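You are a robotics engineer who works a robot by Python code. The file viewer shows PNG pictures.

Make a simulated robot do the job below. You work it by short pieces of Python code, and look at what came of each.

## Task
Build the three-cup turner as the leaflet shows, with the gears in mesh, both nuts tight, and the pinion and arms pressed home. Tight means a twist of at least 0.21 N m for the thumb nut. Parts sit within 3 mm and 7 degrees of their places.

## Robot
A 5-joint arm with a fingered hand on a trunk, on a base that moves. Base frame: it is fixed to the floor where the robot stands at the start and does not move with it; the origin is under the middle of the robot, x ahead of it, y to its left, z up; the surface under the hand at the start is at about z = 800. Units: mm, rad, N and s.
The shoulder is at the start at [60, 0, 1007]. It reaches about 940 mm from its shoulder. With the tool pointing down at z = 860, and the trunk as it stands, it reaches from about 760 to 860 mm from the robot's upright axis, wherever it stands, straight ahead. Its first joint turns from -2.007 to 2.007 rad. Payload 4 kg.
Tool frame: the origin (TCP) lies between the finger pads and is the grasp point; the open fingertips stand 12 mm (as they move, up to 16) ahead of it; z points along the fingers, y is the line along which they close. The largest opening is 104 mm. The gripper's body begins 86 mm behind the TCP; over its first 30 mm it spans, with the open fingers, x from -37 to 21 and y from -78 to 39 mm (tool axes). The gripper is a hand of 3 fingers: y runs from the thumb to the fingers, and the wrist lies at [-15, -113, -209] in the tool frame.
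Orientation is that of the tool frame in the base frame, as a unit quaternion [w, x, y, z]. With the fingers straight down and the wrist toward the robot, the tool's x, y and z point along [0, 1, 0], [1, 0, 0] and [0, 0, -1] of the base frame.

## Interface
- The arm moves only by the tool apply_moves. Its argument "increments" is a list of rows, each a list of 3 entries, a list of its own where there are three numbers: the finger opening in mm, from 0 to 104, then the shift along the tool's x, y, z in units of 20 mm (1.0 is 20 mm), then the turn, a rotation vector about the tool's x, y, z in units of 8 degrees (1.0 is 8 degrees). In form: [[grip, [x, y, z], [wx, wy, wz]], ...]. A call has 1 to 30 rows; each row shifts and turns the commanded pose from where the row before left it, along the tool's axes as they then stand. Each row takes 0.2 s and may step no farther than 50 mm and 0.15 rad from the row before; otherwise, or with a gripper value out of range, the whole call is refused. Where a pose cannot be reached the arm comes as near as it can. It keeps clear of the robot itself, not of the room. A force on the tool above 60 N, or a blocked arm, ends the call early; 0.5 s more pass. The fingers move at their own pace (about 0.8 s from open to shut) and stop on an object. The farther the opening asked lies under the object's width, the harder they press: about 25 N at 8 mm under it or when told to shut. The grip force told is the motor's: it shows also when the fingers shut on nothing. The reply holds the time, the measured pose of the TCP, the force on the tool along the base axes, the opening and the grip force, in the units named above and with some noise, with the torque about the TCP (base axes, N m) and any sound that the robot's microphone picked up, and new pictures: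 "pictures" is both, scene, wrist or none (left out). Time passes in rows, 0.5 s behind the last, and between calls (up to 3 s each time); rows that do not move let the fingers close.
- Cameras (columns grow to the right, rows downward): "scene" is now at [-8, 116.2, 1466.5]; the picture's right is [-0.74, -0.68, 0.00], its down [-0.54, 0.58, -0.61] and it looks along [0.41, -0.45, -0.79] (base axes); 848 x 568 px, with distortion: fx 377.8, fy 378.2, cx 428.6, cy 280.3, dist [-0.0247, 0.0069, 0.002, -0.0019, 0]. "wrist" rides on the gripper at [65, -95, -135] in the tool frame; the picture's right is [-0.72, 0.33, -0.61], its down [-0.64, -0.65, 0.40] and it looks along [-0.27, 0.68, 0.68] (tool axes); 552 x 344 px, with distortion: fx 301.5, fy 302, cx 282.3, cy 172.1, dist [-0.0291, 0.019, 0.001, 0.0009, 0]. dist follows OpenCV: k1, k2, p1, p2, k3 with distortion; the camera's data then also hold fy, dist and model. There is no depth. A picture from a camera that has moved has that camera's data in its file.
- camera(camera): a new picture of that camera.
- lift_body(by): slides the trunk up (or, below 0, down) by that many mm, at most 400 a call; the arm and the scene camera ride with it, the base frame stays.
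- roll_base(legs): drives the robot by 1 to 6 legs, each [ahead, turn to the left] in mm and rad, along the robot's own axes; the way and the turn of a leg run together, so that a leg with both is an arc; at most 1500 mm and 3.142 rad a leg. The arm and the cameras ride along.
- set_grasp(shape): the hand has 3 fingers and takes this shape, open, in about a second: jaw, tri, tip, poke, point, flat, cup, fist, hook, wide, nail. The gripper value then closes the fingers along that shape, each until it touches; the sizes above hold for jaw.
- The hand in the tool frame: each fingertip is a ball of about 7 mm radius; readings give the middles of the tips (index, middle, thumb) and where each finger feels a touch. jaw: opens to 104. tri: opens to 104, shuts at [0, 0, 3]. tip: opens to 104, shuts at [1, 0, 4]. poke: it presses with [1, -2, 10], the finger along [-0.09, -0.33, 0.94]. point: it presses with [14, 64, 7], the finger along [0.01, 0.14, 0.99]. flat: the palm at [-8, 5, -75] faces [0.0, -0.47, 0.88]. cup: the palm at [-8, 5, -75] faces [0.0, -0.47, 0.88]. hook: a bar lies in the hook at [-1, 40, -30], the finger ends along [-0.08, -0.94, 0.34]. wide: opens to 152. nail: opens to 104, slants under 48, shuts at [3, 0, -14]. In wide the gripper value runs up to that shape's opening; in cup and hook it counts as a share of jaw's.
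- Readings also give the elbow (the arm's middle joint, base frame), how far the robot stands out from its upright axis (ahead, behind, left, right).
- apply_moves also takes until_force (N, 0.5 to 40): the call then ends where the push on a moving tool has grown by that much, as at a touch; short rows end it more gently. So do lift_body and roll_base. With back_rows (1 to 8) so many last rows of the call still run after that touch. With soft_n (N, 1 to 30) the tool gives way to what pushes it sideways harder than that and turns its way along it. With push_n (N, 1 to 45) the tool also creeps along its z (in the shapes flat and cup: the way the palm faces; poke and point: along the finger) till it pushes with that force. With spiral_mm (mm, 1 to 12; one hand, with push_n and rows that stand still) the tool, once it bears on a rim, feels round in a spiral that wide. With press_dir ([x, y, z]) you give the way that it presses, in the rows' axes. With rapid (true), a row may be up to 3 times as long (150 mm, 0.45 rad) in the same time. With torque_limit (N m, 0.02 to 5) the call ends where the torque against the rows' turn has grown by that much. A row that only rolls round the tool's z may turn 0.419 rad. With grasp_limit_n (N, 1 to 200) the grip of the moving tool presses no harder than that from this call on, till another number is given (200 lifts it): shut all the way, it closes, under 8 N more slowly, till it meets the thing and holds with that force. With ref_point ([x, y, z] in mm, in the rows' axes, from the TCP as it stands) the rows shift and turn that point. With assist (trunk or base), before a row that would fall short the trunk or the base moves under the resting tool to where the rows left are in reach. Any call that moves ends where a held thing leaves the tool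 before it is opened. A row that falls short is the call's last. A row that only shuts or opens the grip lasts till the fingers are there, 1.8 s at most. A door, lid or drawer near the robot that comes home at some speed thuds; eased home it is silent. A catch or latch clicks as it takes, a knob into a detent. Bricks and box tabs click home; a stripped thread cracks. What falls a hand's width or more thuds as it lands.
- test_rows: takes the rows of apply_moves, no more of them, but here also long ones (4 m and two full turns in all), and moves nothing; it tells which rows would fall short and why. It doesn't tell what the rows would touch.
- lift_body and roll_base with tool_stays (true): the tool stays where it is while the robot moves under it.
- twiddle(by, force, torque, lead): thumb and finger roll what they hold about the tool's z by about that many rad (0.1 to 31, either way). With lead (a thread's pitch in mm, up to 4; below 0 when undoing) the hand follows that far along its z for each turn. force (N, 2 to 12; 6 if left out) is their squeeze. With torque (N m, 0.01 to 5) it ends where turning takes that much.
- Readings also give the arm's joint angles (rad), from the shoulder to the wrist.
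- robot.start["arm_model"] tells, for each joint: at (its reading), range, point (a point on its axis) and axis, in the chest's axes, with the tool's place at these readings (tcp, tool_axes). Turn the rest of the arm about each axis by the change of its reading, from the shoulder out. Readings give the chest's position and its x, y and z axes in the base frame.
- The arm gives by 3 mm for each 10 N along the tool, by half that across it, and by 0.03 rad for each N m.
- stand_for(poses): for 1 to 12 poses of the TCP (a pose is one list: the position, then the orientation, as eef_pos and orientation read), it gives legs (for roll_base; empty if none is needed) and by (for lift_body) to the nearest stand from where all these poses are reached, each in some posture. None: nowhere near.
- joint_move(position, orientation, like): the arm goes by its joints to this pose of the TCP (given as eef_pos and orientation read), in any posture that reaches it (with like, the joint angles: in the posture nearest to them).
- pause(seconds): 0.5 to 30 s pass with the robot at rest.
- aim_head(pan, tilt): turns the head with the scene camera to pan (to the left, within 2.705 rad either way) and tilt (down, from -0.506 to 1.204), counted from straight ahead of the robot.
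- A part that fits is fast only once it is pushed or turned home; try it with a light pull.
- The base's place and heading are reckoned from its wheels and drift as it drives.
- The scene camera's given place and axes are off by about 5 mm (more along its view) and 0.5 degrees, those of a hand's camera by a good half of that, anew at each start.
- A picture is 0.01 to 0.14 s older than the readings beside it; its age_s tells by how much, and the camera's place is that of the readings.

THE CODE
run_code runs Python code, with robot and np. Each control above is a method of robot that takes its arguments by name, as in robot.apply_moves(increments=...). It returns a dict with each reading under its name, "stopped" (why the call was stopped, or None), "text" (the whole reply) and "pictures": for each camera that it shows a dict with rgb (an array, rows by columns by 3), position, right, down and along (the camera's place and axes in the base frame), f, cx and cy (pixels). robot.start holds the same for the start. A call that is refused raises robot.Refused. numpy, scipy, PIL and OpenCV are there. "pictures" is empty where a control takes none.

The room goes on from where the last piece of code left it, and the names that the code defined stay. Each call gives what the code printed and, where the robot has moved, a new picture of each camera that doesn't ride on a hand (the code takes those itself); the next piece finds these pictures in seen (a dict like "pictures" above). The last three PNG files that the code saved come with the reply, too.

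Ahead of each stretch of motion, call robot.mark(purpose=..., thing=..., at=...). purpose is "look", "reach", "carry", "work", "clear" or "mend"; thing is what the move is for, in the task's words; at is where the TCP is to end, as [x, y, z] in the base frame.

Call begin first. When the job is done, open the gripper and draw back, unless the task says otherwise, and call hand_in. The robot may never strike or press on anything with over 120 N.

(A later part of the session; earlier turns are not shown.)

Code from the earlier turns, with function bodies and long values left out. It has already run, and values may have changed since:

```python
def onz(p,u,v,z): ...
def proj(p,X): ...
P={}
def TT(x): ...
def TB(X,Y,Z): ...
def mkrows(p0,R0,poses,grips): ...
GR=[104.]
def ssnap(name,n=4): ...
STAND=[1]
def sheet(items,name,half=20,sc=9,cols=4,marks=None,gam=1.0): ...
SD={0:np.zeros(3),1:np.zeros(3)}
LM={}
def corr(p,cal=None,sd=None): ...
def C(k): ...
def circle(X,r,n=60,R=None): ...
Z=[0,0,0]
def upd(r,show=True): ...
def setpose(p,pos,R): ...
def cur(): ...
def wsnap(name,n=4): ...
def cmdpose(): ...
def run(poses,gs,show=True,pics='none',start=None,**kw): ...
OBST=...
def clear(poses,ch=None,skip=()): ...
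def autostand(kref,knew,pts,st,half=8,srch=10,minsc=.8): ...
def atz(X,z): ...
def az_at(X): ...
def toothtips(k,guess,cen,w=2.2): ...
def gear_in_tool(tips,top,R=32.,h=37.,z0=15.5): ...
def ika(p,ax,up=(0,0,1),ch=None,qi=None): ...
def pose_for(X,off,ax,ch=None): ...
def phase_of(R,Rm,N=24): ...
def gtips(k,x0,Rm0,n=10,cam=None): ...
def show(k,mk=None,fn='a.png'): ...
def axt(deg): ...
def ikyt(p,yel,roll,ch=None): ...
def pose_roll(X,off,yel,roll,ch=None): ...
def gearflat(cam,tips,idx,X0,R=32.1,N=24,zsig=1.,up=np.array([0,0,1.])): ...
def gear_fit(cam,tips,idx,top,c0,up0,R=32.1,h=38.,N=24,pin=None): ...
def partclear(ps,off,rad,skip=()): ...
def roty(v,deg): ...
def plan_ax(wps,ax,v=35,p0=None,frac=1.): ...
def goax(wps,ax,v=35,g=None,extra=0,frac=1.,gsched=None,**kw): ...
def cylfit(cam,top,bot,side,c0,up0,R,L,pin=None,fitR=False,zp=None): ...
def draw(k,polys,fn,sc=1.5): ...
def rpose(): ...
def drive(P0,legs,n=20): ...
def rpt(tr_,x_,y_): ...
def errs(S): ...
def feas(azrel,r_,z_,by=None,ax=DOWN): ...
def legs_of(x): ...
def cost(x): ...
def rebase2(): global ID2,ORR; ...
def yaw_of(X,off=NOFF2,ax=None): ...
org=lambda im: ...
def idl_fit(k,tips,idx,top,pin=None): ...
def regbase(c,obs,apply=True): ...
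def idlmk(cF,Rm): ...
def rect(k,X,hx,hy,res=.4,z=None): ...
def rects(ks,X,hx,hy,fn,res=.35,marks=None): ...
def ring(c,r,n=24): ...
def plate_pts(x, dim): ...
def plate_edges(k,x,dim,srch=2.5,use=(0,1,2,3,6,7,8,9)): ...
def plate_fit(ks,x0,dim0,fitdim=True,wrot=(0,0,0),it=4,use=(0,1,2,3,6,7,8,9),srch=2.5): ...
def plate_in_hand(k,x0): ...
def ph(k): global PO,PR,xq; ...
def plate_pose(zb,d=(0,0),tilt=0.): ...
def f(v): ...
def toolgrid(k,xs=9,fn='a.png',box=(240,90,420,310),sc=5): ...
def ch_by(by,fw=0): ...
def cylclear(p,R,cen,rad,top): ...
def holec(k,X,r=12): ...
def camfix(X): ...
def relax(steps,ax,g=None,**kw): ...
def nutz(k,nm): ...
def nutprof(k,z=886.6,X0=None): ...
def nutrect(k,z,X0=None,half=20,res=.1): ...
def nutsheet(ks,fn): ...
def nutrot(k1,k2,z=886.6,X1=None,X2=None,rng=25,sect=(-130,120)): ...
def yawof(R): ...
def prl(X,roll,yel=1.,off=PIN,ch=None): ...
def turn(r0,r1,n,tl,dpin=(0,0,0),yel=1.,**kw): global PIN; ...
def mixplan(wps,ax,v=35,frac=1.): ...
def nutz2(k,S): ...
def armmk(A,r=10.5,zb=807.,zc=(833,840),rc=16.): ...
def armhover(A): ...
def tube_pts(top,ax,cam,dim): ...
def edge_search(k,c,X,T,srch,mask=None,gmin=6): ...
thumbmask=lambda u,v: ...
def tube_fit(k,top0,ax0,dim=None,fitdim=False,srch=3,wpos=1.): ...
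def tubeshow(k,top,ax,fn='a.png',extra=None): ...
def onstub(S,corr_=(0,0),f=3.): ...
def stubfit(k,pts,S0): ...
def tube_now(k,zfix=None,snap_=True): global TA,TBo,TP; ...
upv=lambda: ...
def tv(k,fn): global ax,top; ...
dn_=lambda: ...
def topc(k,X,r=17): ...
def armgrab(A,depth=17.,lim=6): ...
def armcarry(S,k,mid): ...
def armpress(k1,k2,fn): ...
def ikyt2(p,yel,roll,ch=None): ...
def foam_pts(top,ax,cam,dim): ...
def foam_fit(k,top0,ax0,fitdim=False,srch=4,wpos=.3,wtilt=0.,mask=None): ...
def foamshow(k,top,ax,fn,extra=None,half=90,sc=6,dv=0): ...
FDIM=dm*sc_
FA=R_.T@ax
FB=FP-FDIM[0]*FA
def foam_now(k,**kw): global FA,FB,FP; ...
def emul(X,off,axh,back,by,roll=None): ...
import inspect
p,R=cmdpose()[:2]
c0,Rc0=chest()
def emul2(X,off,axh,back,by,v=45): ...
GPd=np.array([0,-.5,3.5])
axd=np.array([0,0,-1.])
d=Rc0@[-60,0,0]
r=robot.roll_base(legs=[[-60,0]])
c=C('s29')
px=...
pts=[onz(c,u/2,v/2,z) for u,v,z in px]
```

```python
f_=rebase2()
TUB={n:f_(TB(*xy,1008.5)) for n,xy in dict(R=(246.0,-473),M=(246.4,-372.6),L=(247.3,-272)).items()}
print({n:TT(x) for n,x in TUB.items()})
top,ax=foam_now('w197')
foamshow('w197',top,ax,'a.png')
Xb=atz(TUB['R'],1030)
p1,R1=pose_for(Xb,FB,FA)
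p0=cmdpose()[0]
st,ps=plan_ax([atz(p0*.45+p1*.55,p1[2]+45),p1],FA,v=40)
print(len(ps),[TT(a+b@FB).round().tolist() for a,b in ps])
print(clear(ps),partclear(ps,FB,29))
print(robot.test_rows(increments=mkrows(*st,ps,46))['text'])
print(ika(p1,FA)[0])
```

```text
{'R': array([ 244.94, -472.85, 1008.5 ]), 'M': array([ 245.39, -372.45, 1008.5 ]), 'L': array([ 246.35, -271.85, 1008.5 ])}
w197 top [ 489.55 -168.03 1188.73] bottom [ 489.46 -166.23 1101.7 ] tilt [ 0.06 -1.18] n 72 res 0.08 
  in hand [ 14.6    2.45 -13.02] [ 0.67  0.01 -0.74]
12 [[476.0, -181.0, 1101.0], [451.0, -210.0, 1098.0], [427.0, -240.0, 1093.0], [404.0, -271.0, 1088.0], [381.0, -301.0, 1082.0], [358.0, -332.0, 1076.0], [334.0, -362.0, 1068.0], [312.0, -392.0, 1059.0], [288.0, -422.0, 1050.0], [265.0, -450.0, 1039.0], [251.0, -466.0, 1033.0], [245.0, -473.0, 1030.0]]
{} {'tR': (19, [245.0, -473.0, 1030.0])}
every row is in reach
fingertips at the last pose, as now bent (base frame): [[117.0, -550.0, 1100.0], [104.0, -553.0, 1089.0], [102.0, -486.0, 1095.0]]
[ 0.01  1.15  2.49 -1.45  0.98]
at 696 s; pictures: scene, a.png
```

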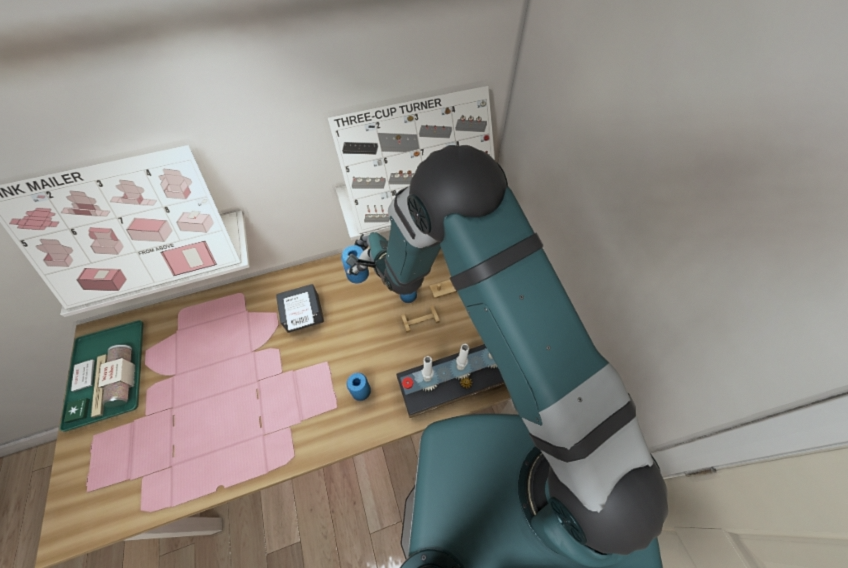

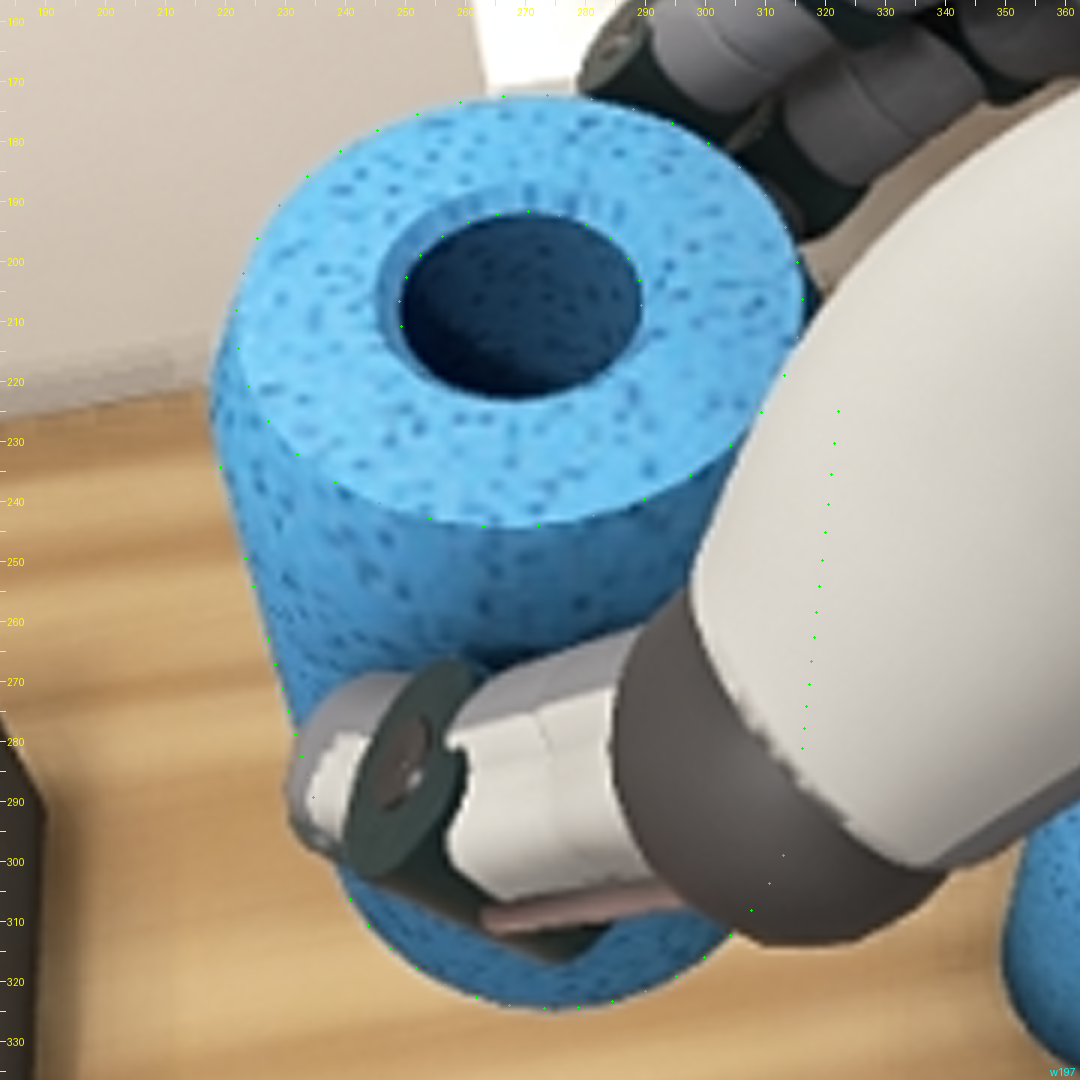

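```python
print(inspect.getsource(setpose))
def vcam(p_,R_):
    q=dict(P['w197']);setpose(q,p_,R_);q['stand']=STAND[0];return corr(q)
for a,b in ps:
    c=vcam(a,b);print(TT(a+b@FB).round(),{n:proj(c,x)[0].round().tolist() for n,x in TUB.items()})
for d in ([-50,0],[0,-50],[-35,-35],[-20,-50],[-60,-20],[-70,20]):
    a,b=pose_for(Xb+TB(*d,0),FB,FA);c=vcam(a,b);print(d,{n:proj(c,x)[0].round().tolist() for n,x in TUB.items()},ika(a,FA)[0].round(2))
```

```text
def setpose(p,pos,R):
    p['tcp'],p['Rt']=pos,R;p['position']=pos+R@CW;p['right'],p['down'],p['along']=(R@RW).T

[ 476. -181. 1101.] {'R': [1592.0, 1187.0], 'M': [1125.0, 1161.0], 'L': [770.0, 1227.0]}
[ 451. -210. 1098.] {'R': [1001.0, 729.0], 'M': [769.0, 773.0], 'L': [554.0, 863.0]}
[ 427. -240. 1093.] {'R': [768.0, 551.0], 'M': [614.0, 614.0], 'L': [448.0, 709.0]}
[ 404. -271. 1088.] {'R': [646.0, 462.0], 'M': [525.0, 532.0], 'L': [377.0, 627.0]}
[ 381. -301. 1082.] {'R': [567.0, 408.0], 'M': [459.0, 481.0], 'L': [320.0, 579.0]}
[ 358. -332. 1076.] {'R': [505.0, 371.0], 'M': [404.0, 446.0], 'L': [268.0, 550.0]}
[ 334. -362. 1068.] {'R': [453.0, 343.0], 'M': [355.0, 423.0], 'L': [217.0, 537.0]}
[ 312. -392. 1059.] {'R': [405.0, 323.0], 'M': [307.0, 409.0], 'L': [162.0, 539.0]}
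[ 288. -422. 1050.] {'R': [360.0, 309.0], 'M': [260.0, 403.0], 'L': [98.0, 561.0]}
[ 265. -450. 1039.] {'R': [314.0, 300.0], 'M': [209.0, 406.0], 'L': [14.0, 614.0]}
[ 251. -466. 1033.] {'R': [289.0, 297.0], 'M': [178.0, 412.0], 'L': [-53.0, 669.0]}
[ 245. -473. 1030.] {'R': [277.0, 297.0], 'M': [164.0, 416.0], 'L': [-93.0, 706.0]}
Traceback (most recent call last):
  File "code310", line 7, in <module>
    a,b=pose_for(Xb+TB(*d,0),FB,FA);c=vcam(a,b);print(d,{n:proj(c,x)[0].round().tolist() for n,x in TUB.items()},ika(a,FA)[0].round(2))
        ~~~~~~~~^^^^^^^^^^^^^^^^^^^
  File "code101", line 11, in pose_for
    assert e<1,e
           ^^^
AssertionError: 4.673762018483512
at 696 s; pictures: none, as the robot has not moved
```

```python
Xb=atz(TUB['R'],1024);p1,R1=pose_for(Xb,FB,FA);p0=cmdpose()[0]
wps=[atz(p0*.25+p1*.75,p1[2]+38),p1]
st,ps=plan_ax(wps,FA,v=36);print(len(ps),clear(ps),partclear(ps,FB,29))
t=robot.test_rows(increments=mkrows(*st,ps,46))['text'];print(t)
if t.startswith('every'):
    robot.mark(purpose='carry',thing='foam',at=[float(x) for x in p1])
    run(ps,46,start=st)
    top,ax=foam_now('w198');ssnap('s30')
    u,v=proj(C('s30'),TUB['R'])[0]
    c=C('s30');sheet([('s30',u,v-10,proj(c,np.r_[foam_pts(top,ax,c,FDIM)[0],circle(TUB['R'],10.3,16),circle(atz(TUB['R'],915),16,16),circle(TUB['M'],10.3,16),circle(TUB['L'],10.3,16)]))],'b.png',half=60,sc=9)
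    show('w198',None,'c.png')
```

```text
14 {} {'tR': (13, [245.0, -473.0, 1024.0])}
every row is in reach
fingertips at the last pose, as now bent (base frame): [[117.0, -550.0, 1094.0], [105.0, -553.0, 1083.0], [102.0, -486.0, 1089.0]]
clock: 698.8 | eef_pos: [104.2, -520.6, 1091.6] | contact_force: [-0.4, 0.3, 0.3] | ft_torque: [-0.02, 0.03, -0.01] | opening: 50.5 | gripper_force: 8.0 | fingertips: [[8.4, 31.4, 4.3], [-9.0, 32.0, 3.6], [-0.2, -34.8, 3.5]] | touch: [[6.6, 27.5, 2.5], [-8.7, 28.9, 4.0], [-1.0, -28.8, 2.0]] | joint angles: [0.009, 1.166, 0.0, 2.478, 0.0, -1.449, 0.97] | joints allow a turn about the tool's z of: [0.0, 0.0] | stops so far: 1
  at [ 242.73 -472.29 1091.75] moved [-243.84 -303.95  -77.49] vs cmd [ 0.58 -0.67  0.18] rot err [-0.02 -0.15 -0.24] 
w198 top [ 245.38 -473.52 1111.15] bottom [ 245.7  -473.68 1024.11] tilt [-0.22  0.11] n 67 res 0.09 
  in hand [ 14.41   2.45 -13.09] [ 0.67  0.01 -0.74]
at 699 s; pictures: scene, b.png, c.png
```

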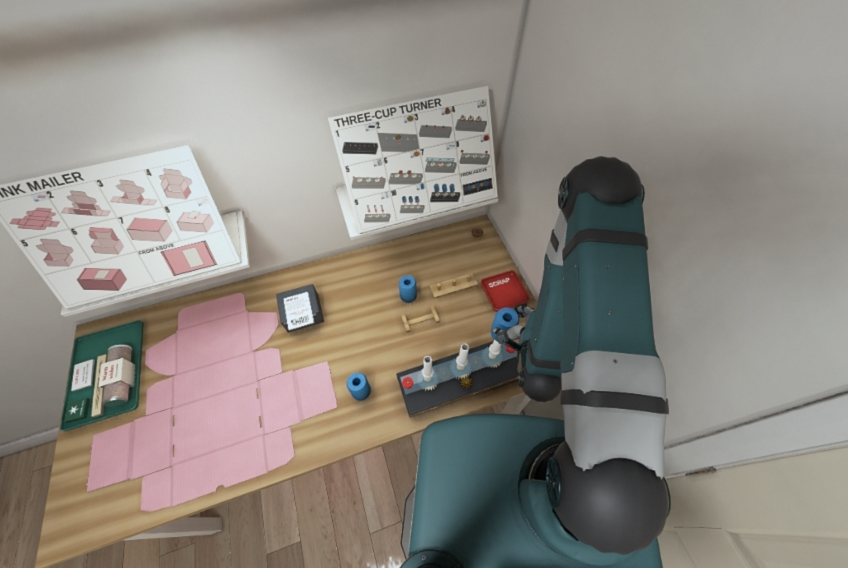

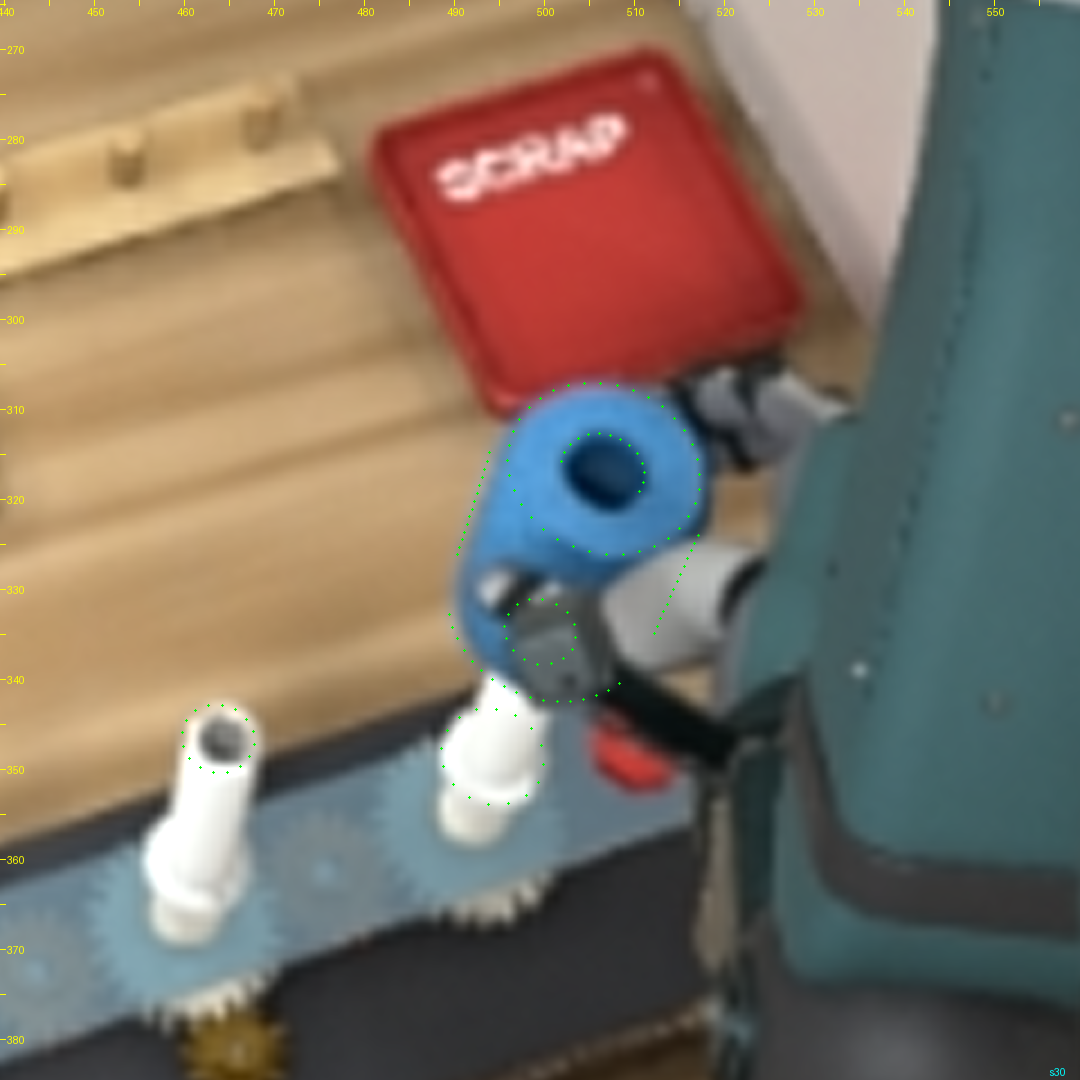

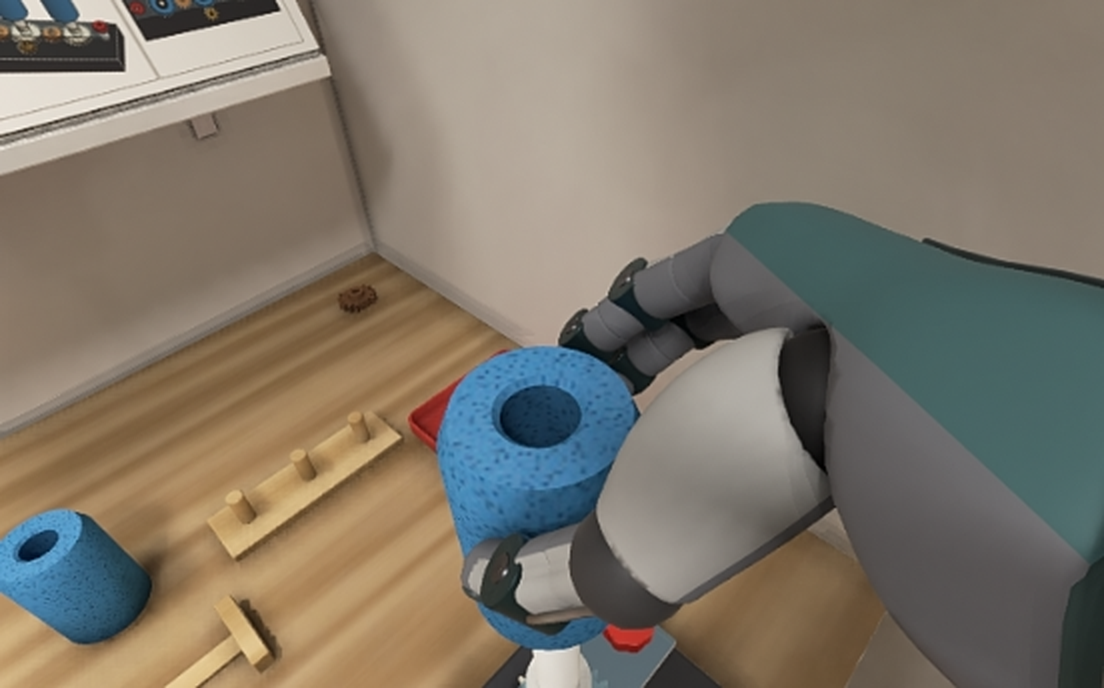

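```python
c=C('w198');X=np.r_[foam_pts(top,ax,c,FDIM)[0],circle(atz(TUB['R'],915),16,30),circle(atz(TUB['R'],950),10.3,30),circle(atz(TUB['R'],930),10.3,30)]
sheet([('w198',280,315,proj(c,X))],'a.png',half=40,sc=12)
print(TT(c['position']),TT(c['position']-top))
```

```text
[ 165.33 -400.33 1233.15] [-80.05  73.18 122.  ]
at 699 s; pictures: a.png
```

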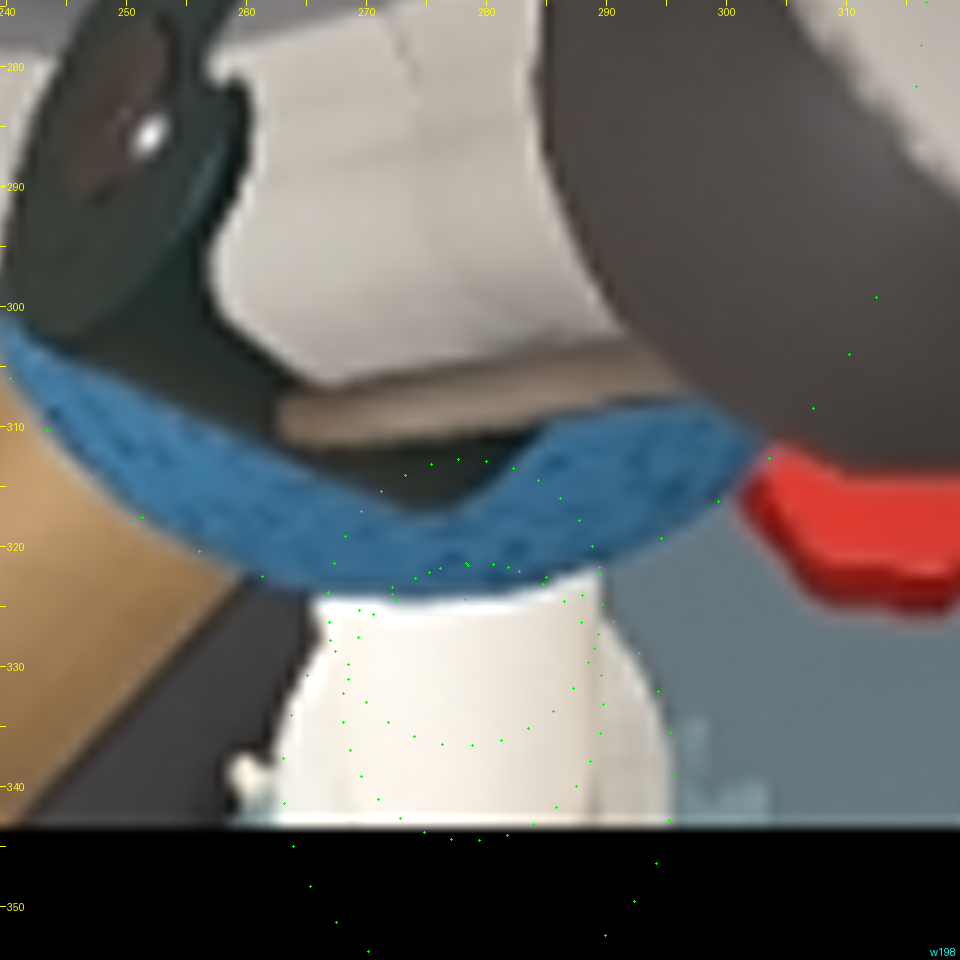

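```python
def slide(d,zs,ax,off,g=None,dry=False,**kw):
    """held point off goes through the heights zs, with the side shift d (table frame) taken in the first row"""
    st=cmdpose()[:2];p_,R_=cur();X0=st[0]+st[1]@off;ps=[]
    dz=(p_+R_@off)[2]-X0[2]
    for z in zs: ps.append(pose_for(atz(X0+TB(d[0],d[1],0),z-dz),off,ax))
    if dry: print(clear(ps),robot.test_rows(increments=mkrows(*st,ps,46))['text'][:80]);return ps
    return run(ps,GR[0] if g is None else g,start=st,**kw)
zs=[1019,1014,1011,1008,1005,1002,998,993]
slide((-.3,1.0),zs+[970,940,912],FA,FB,dry=True)
robot.mark(purpose='carry',thing='foam',at=[float(x) for x in pose_for(atz(TUB['R'],915),FB,FA)[0]])
r=slide((-.3,1.0),zs,FA,FB,until_force=2.5)
top,ax=foam_now('w199')
```

```text
{'tR': (11, 0, [242.0, -471.0, 979.0])} every row is in reach
fingertips at the last pose, as now bent (base frame): [[1
clock: 701.0 | eef_pos: [105.2, -519.4, 1058.5] | contact_force: [-0.3, -0.3, 0.1] | ft_torque: [-0.01, -0.03, 0.0] | opening: 50.4 | gripper_force: 7.9 | fingertips: [[8.4, 31.4, 4.3], [-8.5, 33.6, 3.8], [-0.2, -34.8, 3.5]] | touch: [[7.2, 27.5, 2.1], [-7.3, 28.0, 4.0], [-1.0, -29.1, 2.0]] | joint angles: [0.003, 1.271, 0.0, 2.398, 0.0, -1.466, 0.972] | joints allow a turn about the tool's z of: [0.0, 0.0] | stops so far: 1
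  at [ 242.87 -469.88 1059.21] moved [  0.14   2.41 -32.54] vs cmd [ 0.74  0.77 -1.28] rot err [ 0.16 -0.12  0.09] 
w199 top [ 245.66 -471.11 1078.59] bottom [ 245.89 -471.35  991.55] tilt [-0.15  0.16] n 67 res 0.1 
  in hand [ 14.44   2.4  -13.08] [ 0.66  0.   -0.75]
at 701 s; pictures: scene
```

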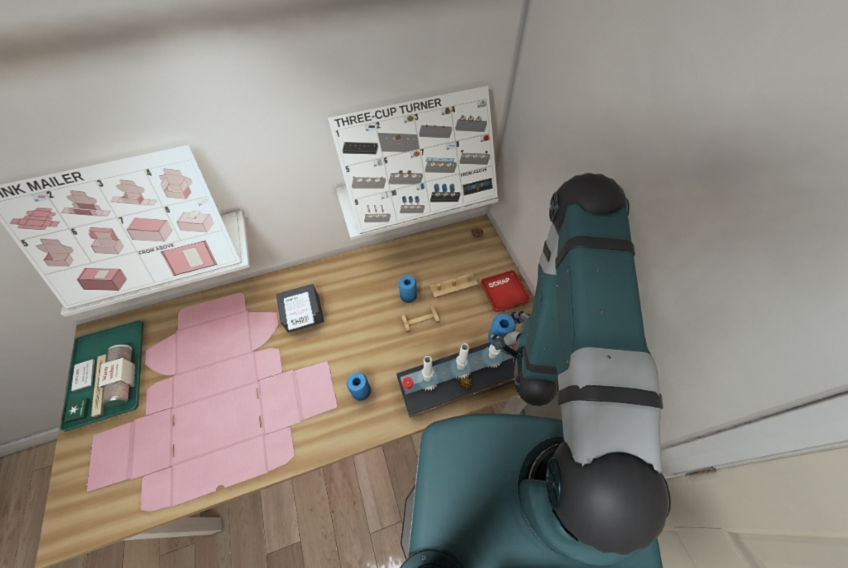

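```python
robot.mark(purpose='work',thing='foam',at=[float(x) for x in pose_for(atz(TUB['R'],915),FB,FA)[0]])
zs=[985,975,965,955,945,935,926,920,916,913,910,907]
r=slide((-.6,-1.1),zs,FA,FB,until_force=4)
top,ax=foam_now('w200');show('w200',None,'b.png')
```

```text
clock: 705.0 | eef_pos: [103.9, -521.0, 982.9] | contact_force: [-0.2, -0.7, -0.4] | ft_torque: [-0.01, 0.0, 0.01] | opening: 50.9 | gripper_force: 7.7 | fingertips: [[9.1, 32.4, 4.4], [-7.8, 32.1, 3.9], [2.2, -34.1, 3.5]] | touch: [[7.9, 27.6, 3.3], [-9.0, 26.9, 3.7], [0.7, -29.0, 1.6]] | joint angles: [0.012, 1.494, 0.0, 2.187, 0.0, -1.47, 0.967] | joints allow a turn about the tool's z of: [0.0, 0.0] | stops so far: 1 | stopped in row 11: the force on the tool changed by as much as was asked; the commanded pose now lies on the row's line, as far along as the tool got
  at [ 242.45 -473.19  983.79] moved [ -0.42  -3.31 -75.41] vs cmd [ 0.71 -1.04  7.76] rot err [ 0.03 -0.35 -0.02] STOP
w200 top [ 245.26 -474.29 1004.59] bottom [ 246.45 -473.71  917.55] tilt [-0.78 -0.38] n 60 res 0.08 
  in hand [ 15.34   2.21 -14.19] [ 0.65  0.   -0.76]
at 705 s; pictures: scene, b.png
```

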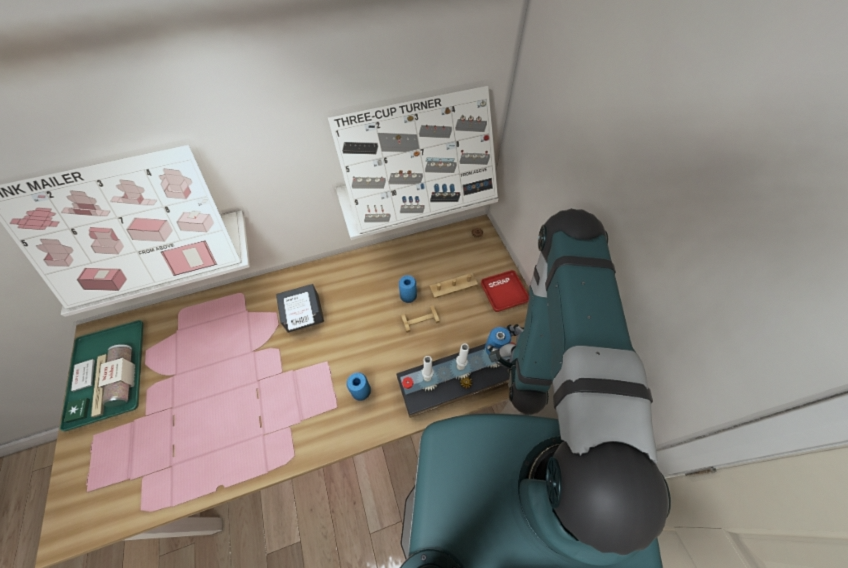

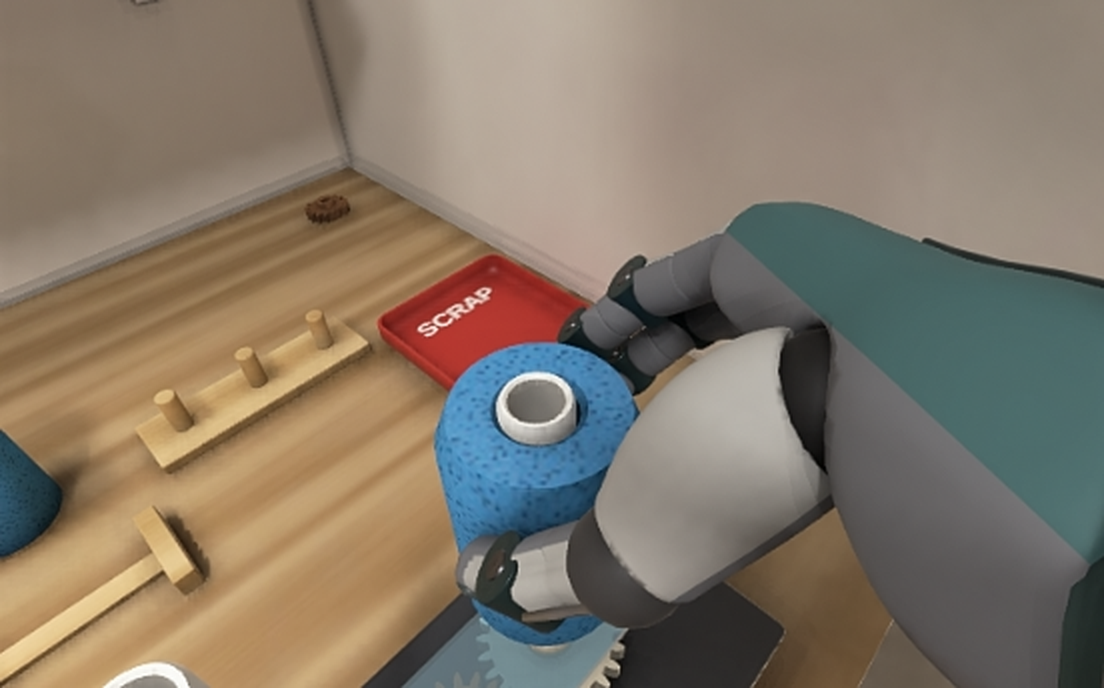

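```python
OBST['fR']=([TT(TUB['R'])[0]-29,TT(TUB['R'])[1]-29,915],[TT(TUB['R'])[0]+29,TT(TUB['R'])[1]+29,1003])
# foam1 from the last hand pictures
f1,a1,_=foam_fit('w198',LM['foam1'],np.array([0,0,1.]),wpos=.3,wtilt=3)
print(TT(LM['foam1']))
st=cmdpose()[:2];p0=st[0]
F1=LM['foam1'].copy()
pre=pose_for(atz(F1,887+32),GPd,axd)[0]
up=[(p0,st[1])]+[(p0+[0,0,dz],ika(p0+[0,0,dz],st[1].T@[0,0,1.])[1]) for dz in (8,24,45)]
st2,ps=plan_ax([atz(p0*.8+pre*.2,1062),atz(p0*.3+pre*.7,1010),pre],axd,v=42,p0=up[-1],frac=.85)
allp=up+ps
print(len(allp),[TT(a).round().tolist() for a,b in allp]);print(clear(allp[3:]))
print([cylclear(a,b,TUB['R'],29,1003) for a,b in allp[:8]])
print(robot.test_rows(increments=mkrows(*st,allp,76))['text'])
```

```text
w198 top [ 560.35 -309.48  883.37] bottom [ 560.29 -309.37  796.33] tilt [ 0.04 -0.07] n 82 res 0.1 
[ 553.33 -310.98  887.29]
18 [[242.0, -472.0, 985.0], [242.0, -472.0, 993.0], [242.0, -472.0, 1009.0], [242.0, -472.0, 1030.0], [254.0, -466.0, 1039.0], [279.0, -453.0, 1055.0], [307.0, -439.0, 1062.0], [336.0, -425.0, 1059.0], [365.0, -410.0, 1052.0], [392.0, -396.0, 1042.0], [419.0, -382.0, 1031.0], [446.0, -367.0, 1018.0], [471.0, -353.0, 1004.0], [495.0, -340.0, 986.0], [517.0, -328.0, 965.0], [538.0, -318.0, 942.0], [549.0, -313.0, 929.0], [554.0, -311.0, 922.0]]
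{'tR': (18, 1, [242.0, -472.0, 1030.0]), 'fR': (11, 1, [242.0, -472.0, 1030.0]), 'foam1': (25, 0, [554.0, -311.0, 922.0])}
[(np.float64(-1.5), 1), (np.float64(-1.5), 1), (np.float64(-1.5), 1), (np.float64(11.2), 1), (np.float64(20.2), 1), (np.float64(41.2), 1), (np.float64(64.5), 1), (np.float64(82.1), 2)]
every row is in reach
fingertips at the last pose, as now bent (base frame): [[481.0, -449.0, 918.0], [477.0, -467.0, 918.0], [416.0, -440.0, 919.0]]
at 705 s; pictures: scene
```

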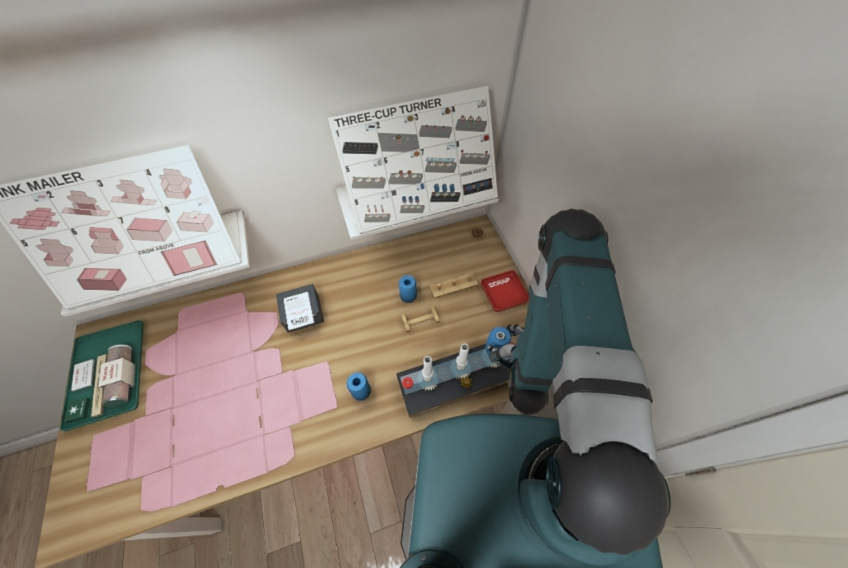

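```python
robot.mark(purpose='clear',thing='foam',at=[float(x) for x in up[-1][0]])
run(up,78,start=st)
wsnap('w201');show('w201',None,'a.png')
F1=TB(555,-310.6,887);pre=pose_for(atz(F1,887+32),GPd,axd)[0];p0=cmdpose()[0]
st,ps=plan_ax([atz(p0*.8+pre*.2,1062),atz(p0*.3+pre*.7,1010),pre],axd,v=42,frac=.85)
print(clear(ps))
robot.mark(purpose='reach',thing='foam',at=[float(x) for x in atz(pre,867)])
run(ps,78,start=st)
wsnap('w202');f1,a1,_=foam_fit('w202',F1,np.array([0,0,1.]),wpos=.3,wtilt=3)
foamshow('w202',f1,a1,'c.png');ssnap('s31')
```

```text
clock: 707.1 | eef_pos: [102.3, -520.3, 1029.1] | contact_force: [0.0, 0.2, 0.5] | ft_torque: [0.0, 0.0, 0.0] | opening: 79.3 | gripper_force: 0.1 | fingertips: [[8.3, 46.1, 3.8], [-8.3, 46.2, 5.0], [0.4, -46.5, 4.5]] | joint angles: [0.012, 1.36, 0.0, 2.32, 0.0, -1.468, 0.967] | joints allow a turn about the tool's z of: [0.0, 0.0] | stops so far: 1
  at [ 240.68 -471.64 1028.42] moved [-1.77  1.55 44.63] vs cmd [-1.64  0.63 -1.1 ] rot err [ 0.05 -0.35  0.02] 
{'tR': (20, 1, [254.0, -466.0, 1039.0]), 'fR': (20, 1, [254.0, -466.0, 1039.0]), 'foam1': (25, 0, [555.0, -311.0, 922.0])}
clock: 710.4 | eef_pos: [449.5, -449.5, 922.6] | contact_force: [-0.1, 0.3, -0.3] | ft_torque: [0.0, -0.01, -0.01] | opening: 79.3 | gripper_force: 0.1 | fingertips: [[8.3, 46.1, 3.8], [-8.3, 46.2, 5.0], [0.4, -46.5, 4.5]] | joint angles: [-0.466, 1.607, 0.0, 0.99, 0.0, -0.101, 0.003] | joints allow a turn about the tool's z of: [0.0, 0.0] | stops so far: 1
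  at [ 554.4  -309.31  922.08] moved [ 313.72  162.33 -106.34] vs cmd [-1.1   1.28 -0.42] rot err [-0.    0.09 -0.05] 
w202 top [ 557.37 -311.73  886.19] bottom [ 557.39 -311.89  799.14] tilt [-0.01  0.1 ] n 81 res 0.07
at 710 s; pictures: scene, a.png, c.png
```

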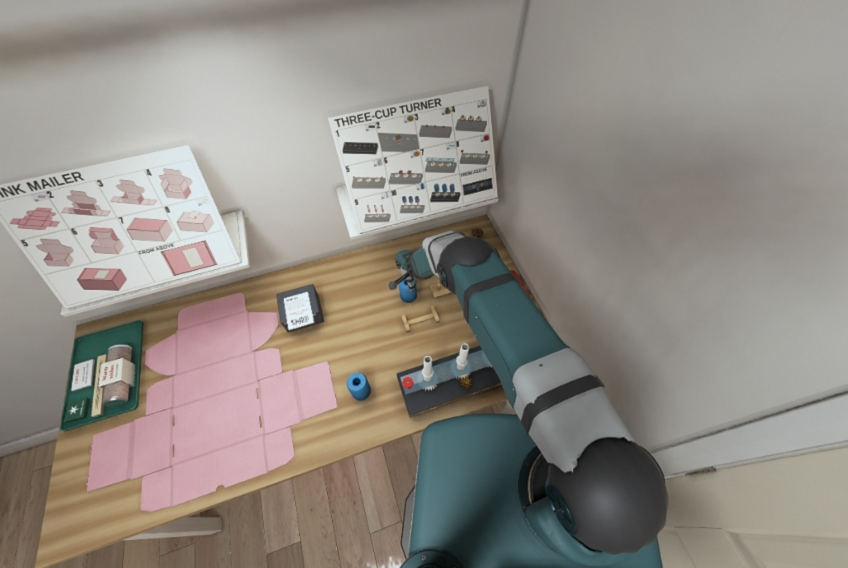

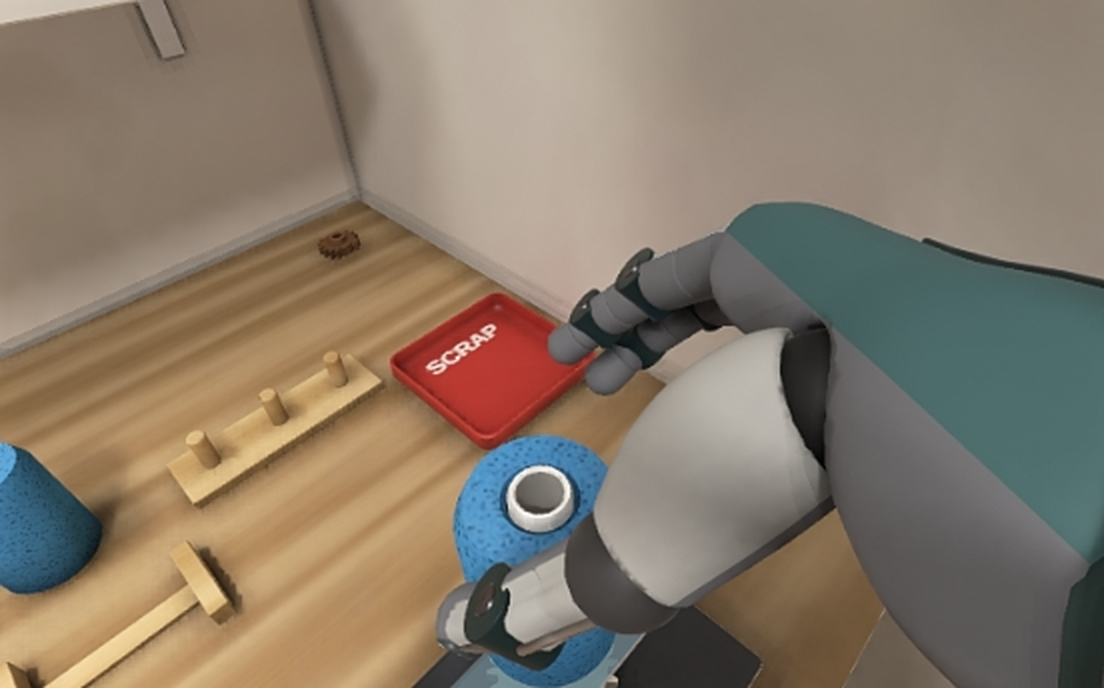

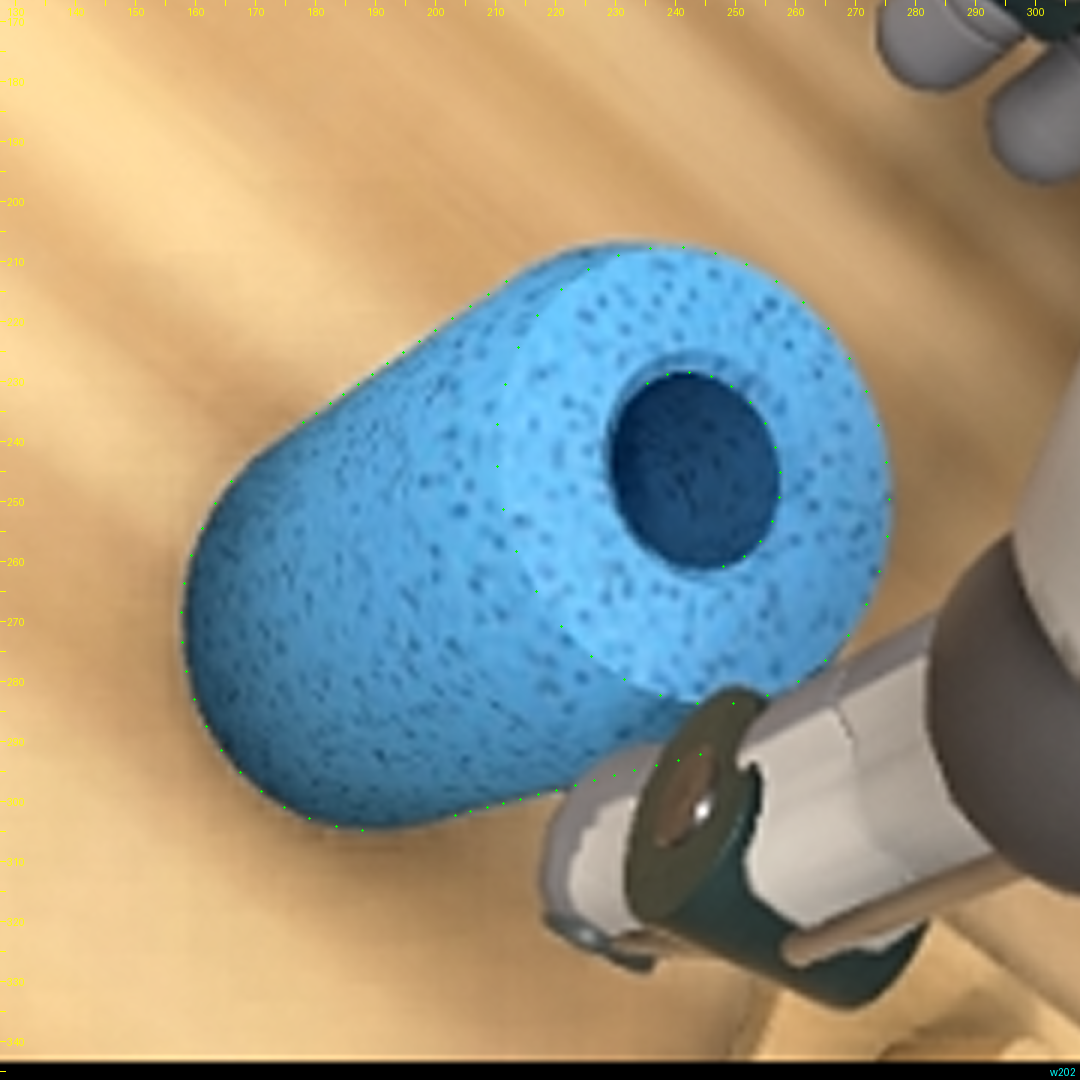

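```python
Fc=camfix(f1);print(TT(Fc))
pg,Rg=pose_for(atz(Fc,887-23),GPd,axd)
st=cmdpose()[:2];p0=st[0]
ps=[]
for w,wx in ((.2,.6),(.5,1),(.8,1),(.95,1),(1,1)):
    pp=np.r_[(p0+(pg-p0)*wx)[:2],p0[2]+(pg[2]-p0[2])*w];ps.append((pp,ika(pp,axd)[1]))
print(clear(ps,skip=('foam1',)))
run(ps,78,start=st)
wsnap('w203');f1b,a1b,_=foam_fit('w203',f1,np.array([0,0,1.]),wpos=1,wtilt=1)
p_,R_=cur();print('foam axis in tool',R_.T@(camfix(f1b)-p_))
```

```text
[ 556.06 -311.43  888.3 ]
{}
clock: 711.8 | eef_pos: [450.5, -449.8, 866.7] | contact_force: [0.9, 0.2, 1.0] | ft_torque: [-0.02, 0.04, 0.02] | opening: 79.3 | gripper_force: 0.1 | fingertips: [[8.3, 46.1, 3.8], [-8.3, 46.2, 5.0], [0.4, -46.5, 4.5]] | joint angles: [-0.464, 1.827, 0.0, 0.691, 0.0, -0.023, 0.002] | joints allow a turn about the tool's z of: [0.0, 0.0] | stops so far: 1
  at [ 556.95 -309.79  866.83] moved [  2.55  -0.48 -55.25] vs cmd [ 0.38  1.63 -0.67] rot err [-0.04  0.12 -0.04] 
w203 top [ 557.73 -311.35  886.47] bottom [ 557.67 -311.41  799.42] tilt [0.04 0.04] n 57 res 0.08 
foam axis in tool [ -0.54  -0.71 -21.4 ]
at 712 s; pictures: scene
```

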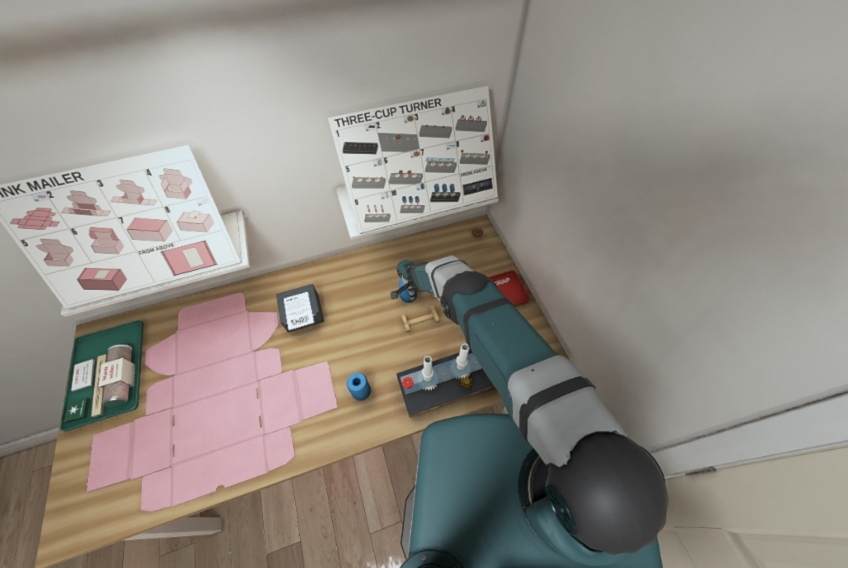

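```python
r=robot.apply_moves(increments=[[46,Z,Z]],grasp_limit_n=8);upd(r);GR[0]=46
p_,R_=cur();FP=R_.T@(f1b-p_);FA=R_.T@a1b
top,ax=foam_now('w204')
foamshow('w204',top,ax,'a.png')
```

```text
clock: 713.1 | eef_pos: [450.6, -449.8, 866.8] | contact_force: [0.0, 0.0, 0.2] | mean force: [-0.2, -0.2, 0.26] | ft_torque: [0.01, -0.02, 0.0] | opening: 51.2 | gripper_force: 8.1 | fingertips: [[8.8, 32.0, 4.5], [-9.0, 31.7, 4.2], [-0.5, -35.0, 3.1]] | touch: [[7.3, 26.6, 3.8], [-8.0, 27.1, 3.9], [0.2, -29.3, 3.2]] | joint angles: [-0.464, 1.826, 0.0, 0.693, 0.0, -0.024, 0.002] | joints allow a turn about the tool's z of: [0.0, 0.0] | stops so far: 1
w204 top [ 559.27 -311.27  887.46] bottom [ 557.55 -312.59  800.44] tilt [1.13 0.87] n 55 res 0.09 
  in hand [ -1.5    2.34 -20.53] [ 0.02  0.02 -1.  ]
at 713 s; pictures: scene, a.png
```

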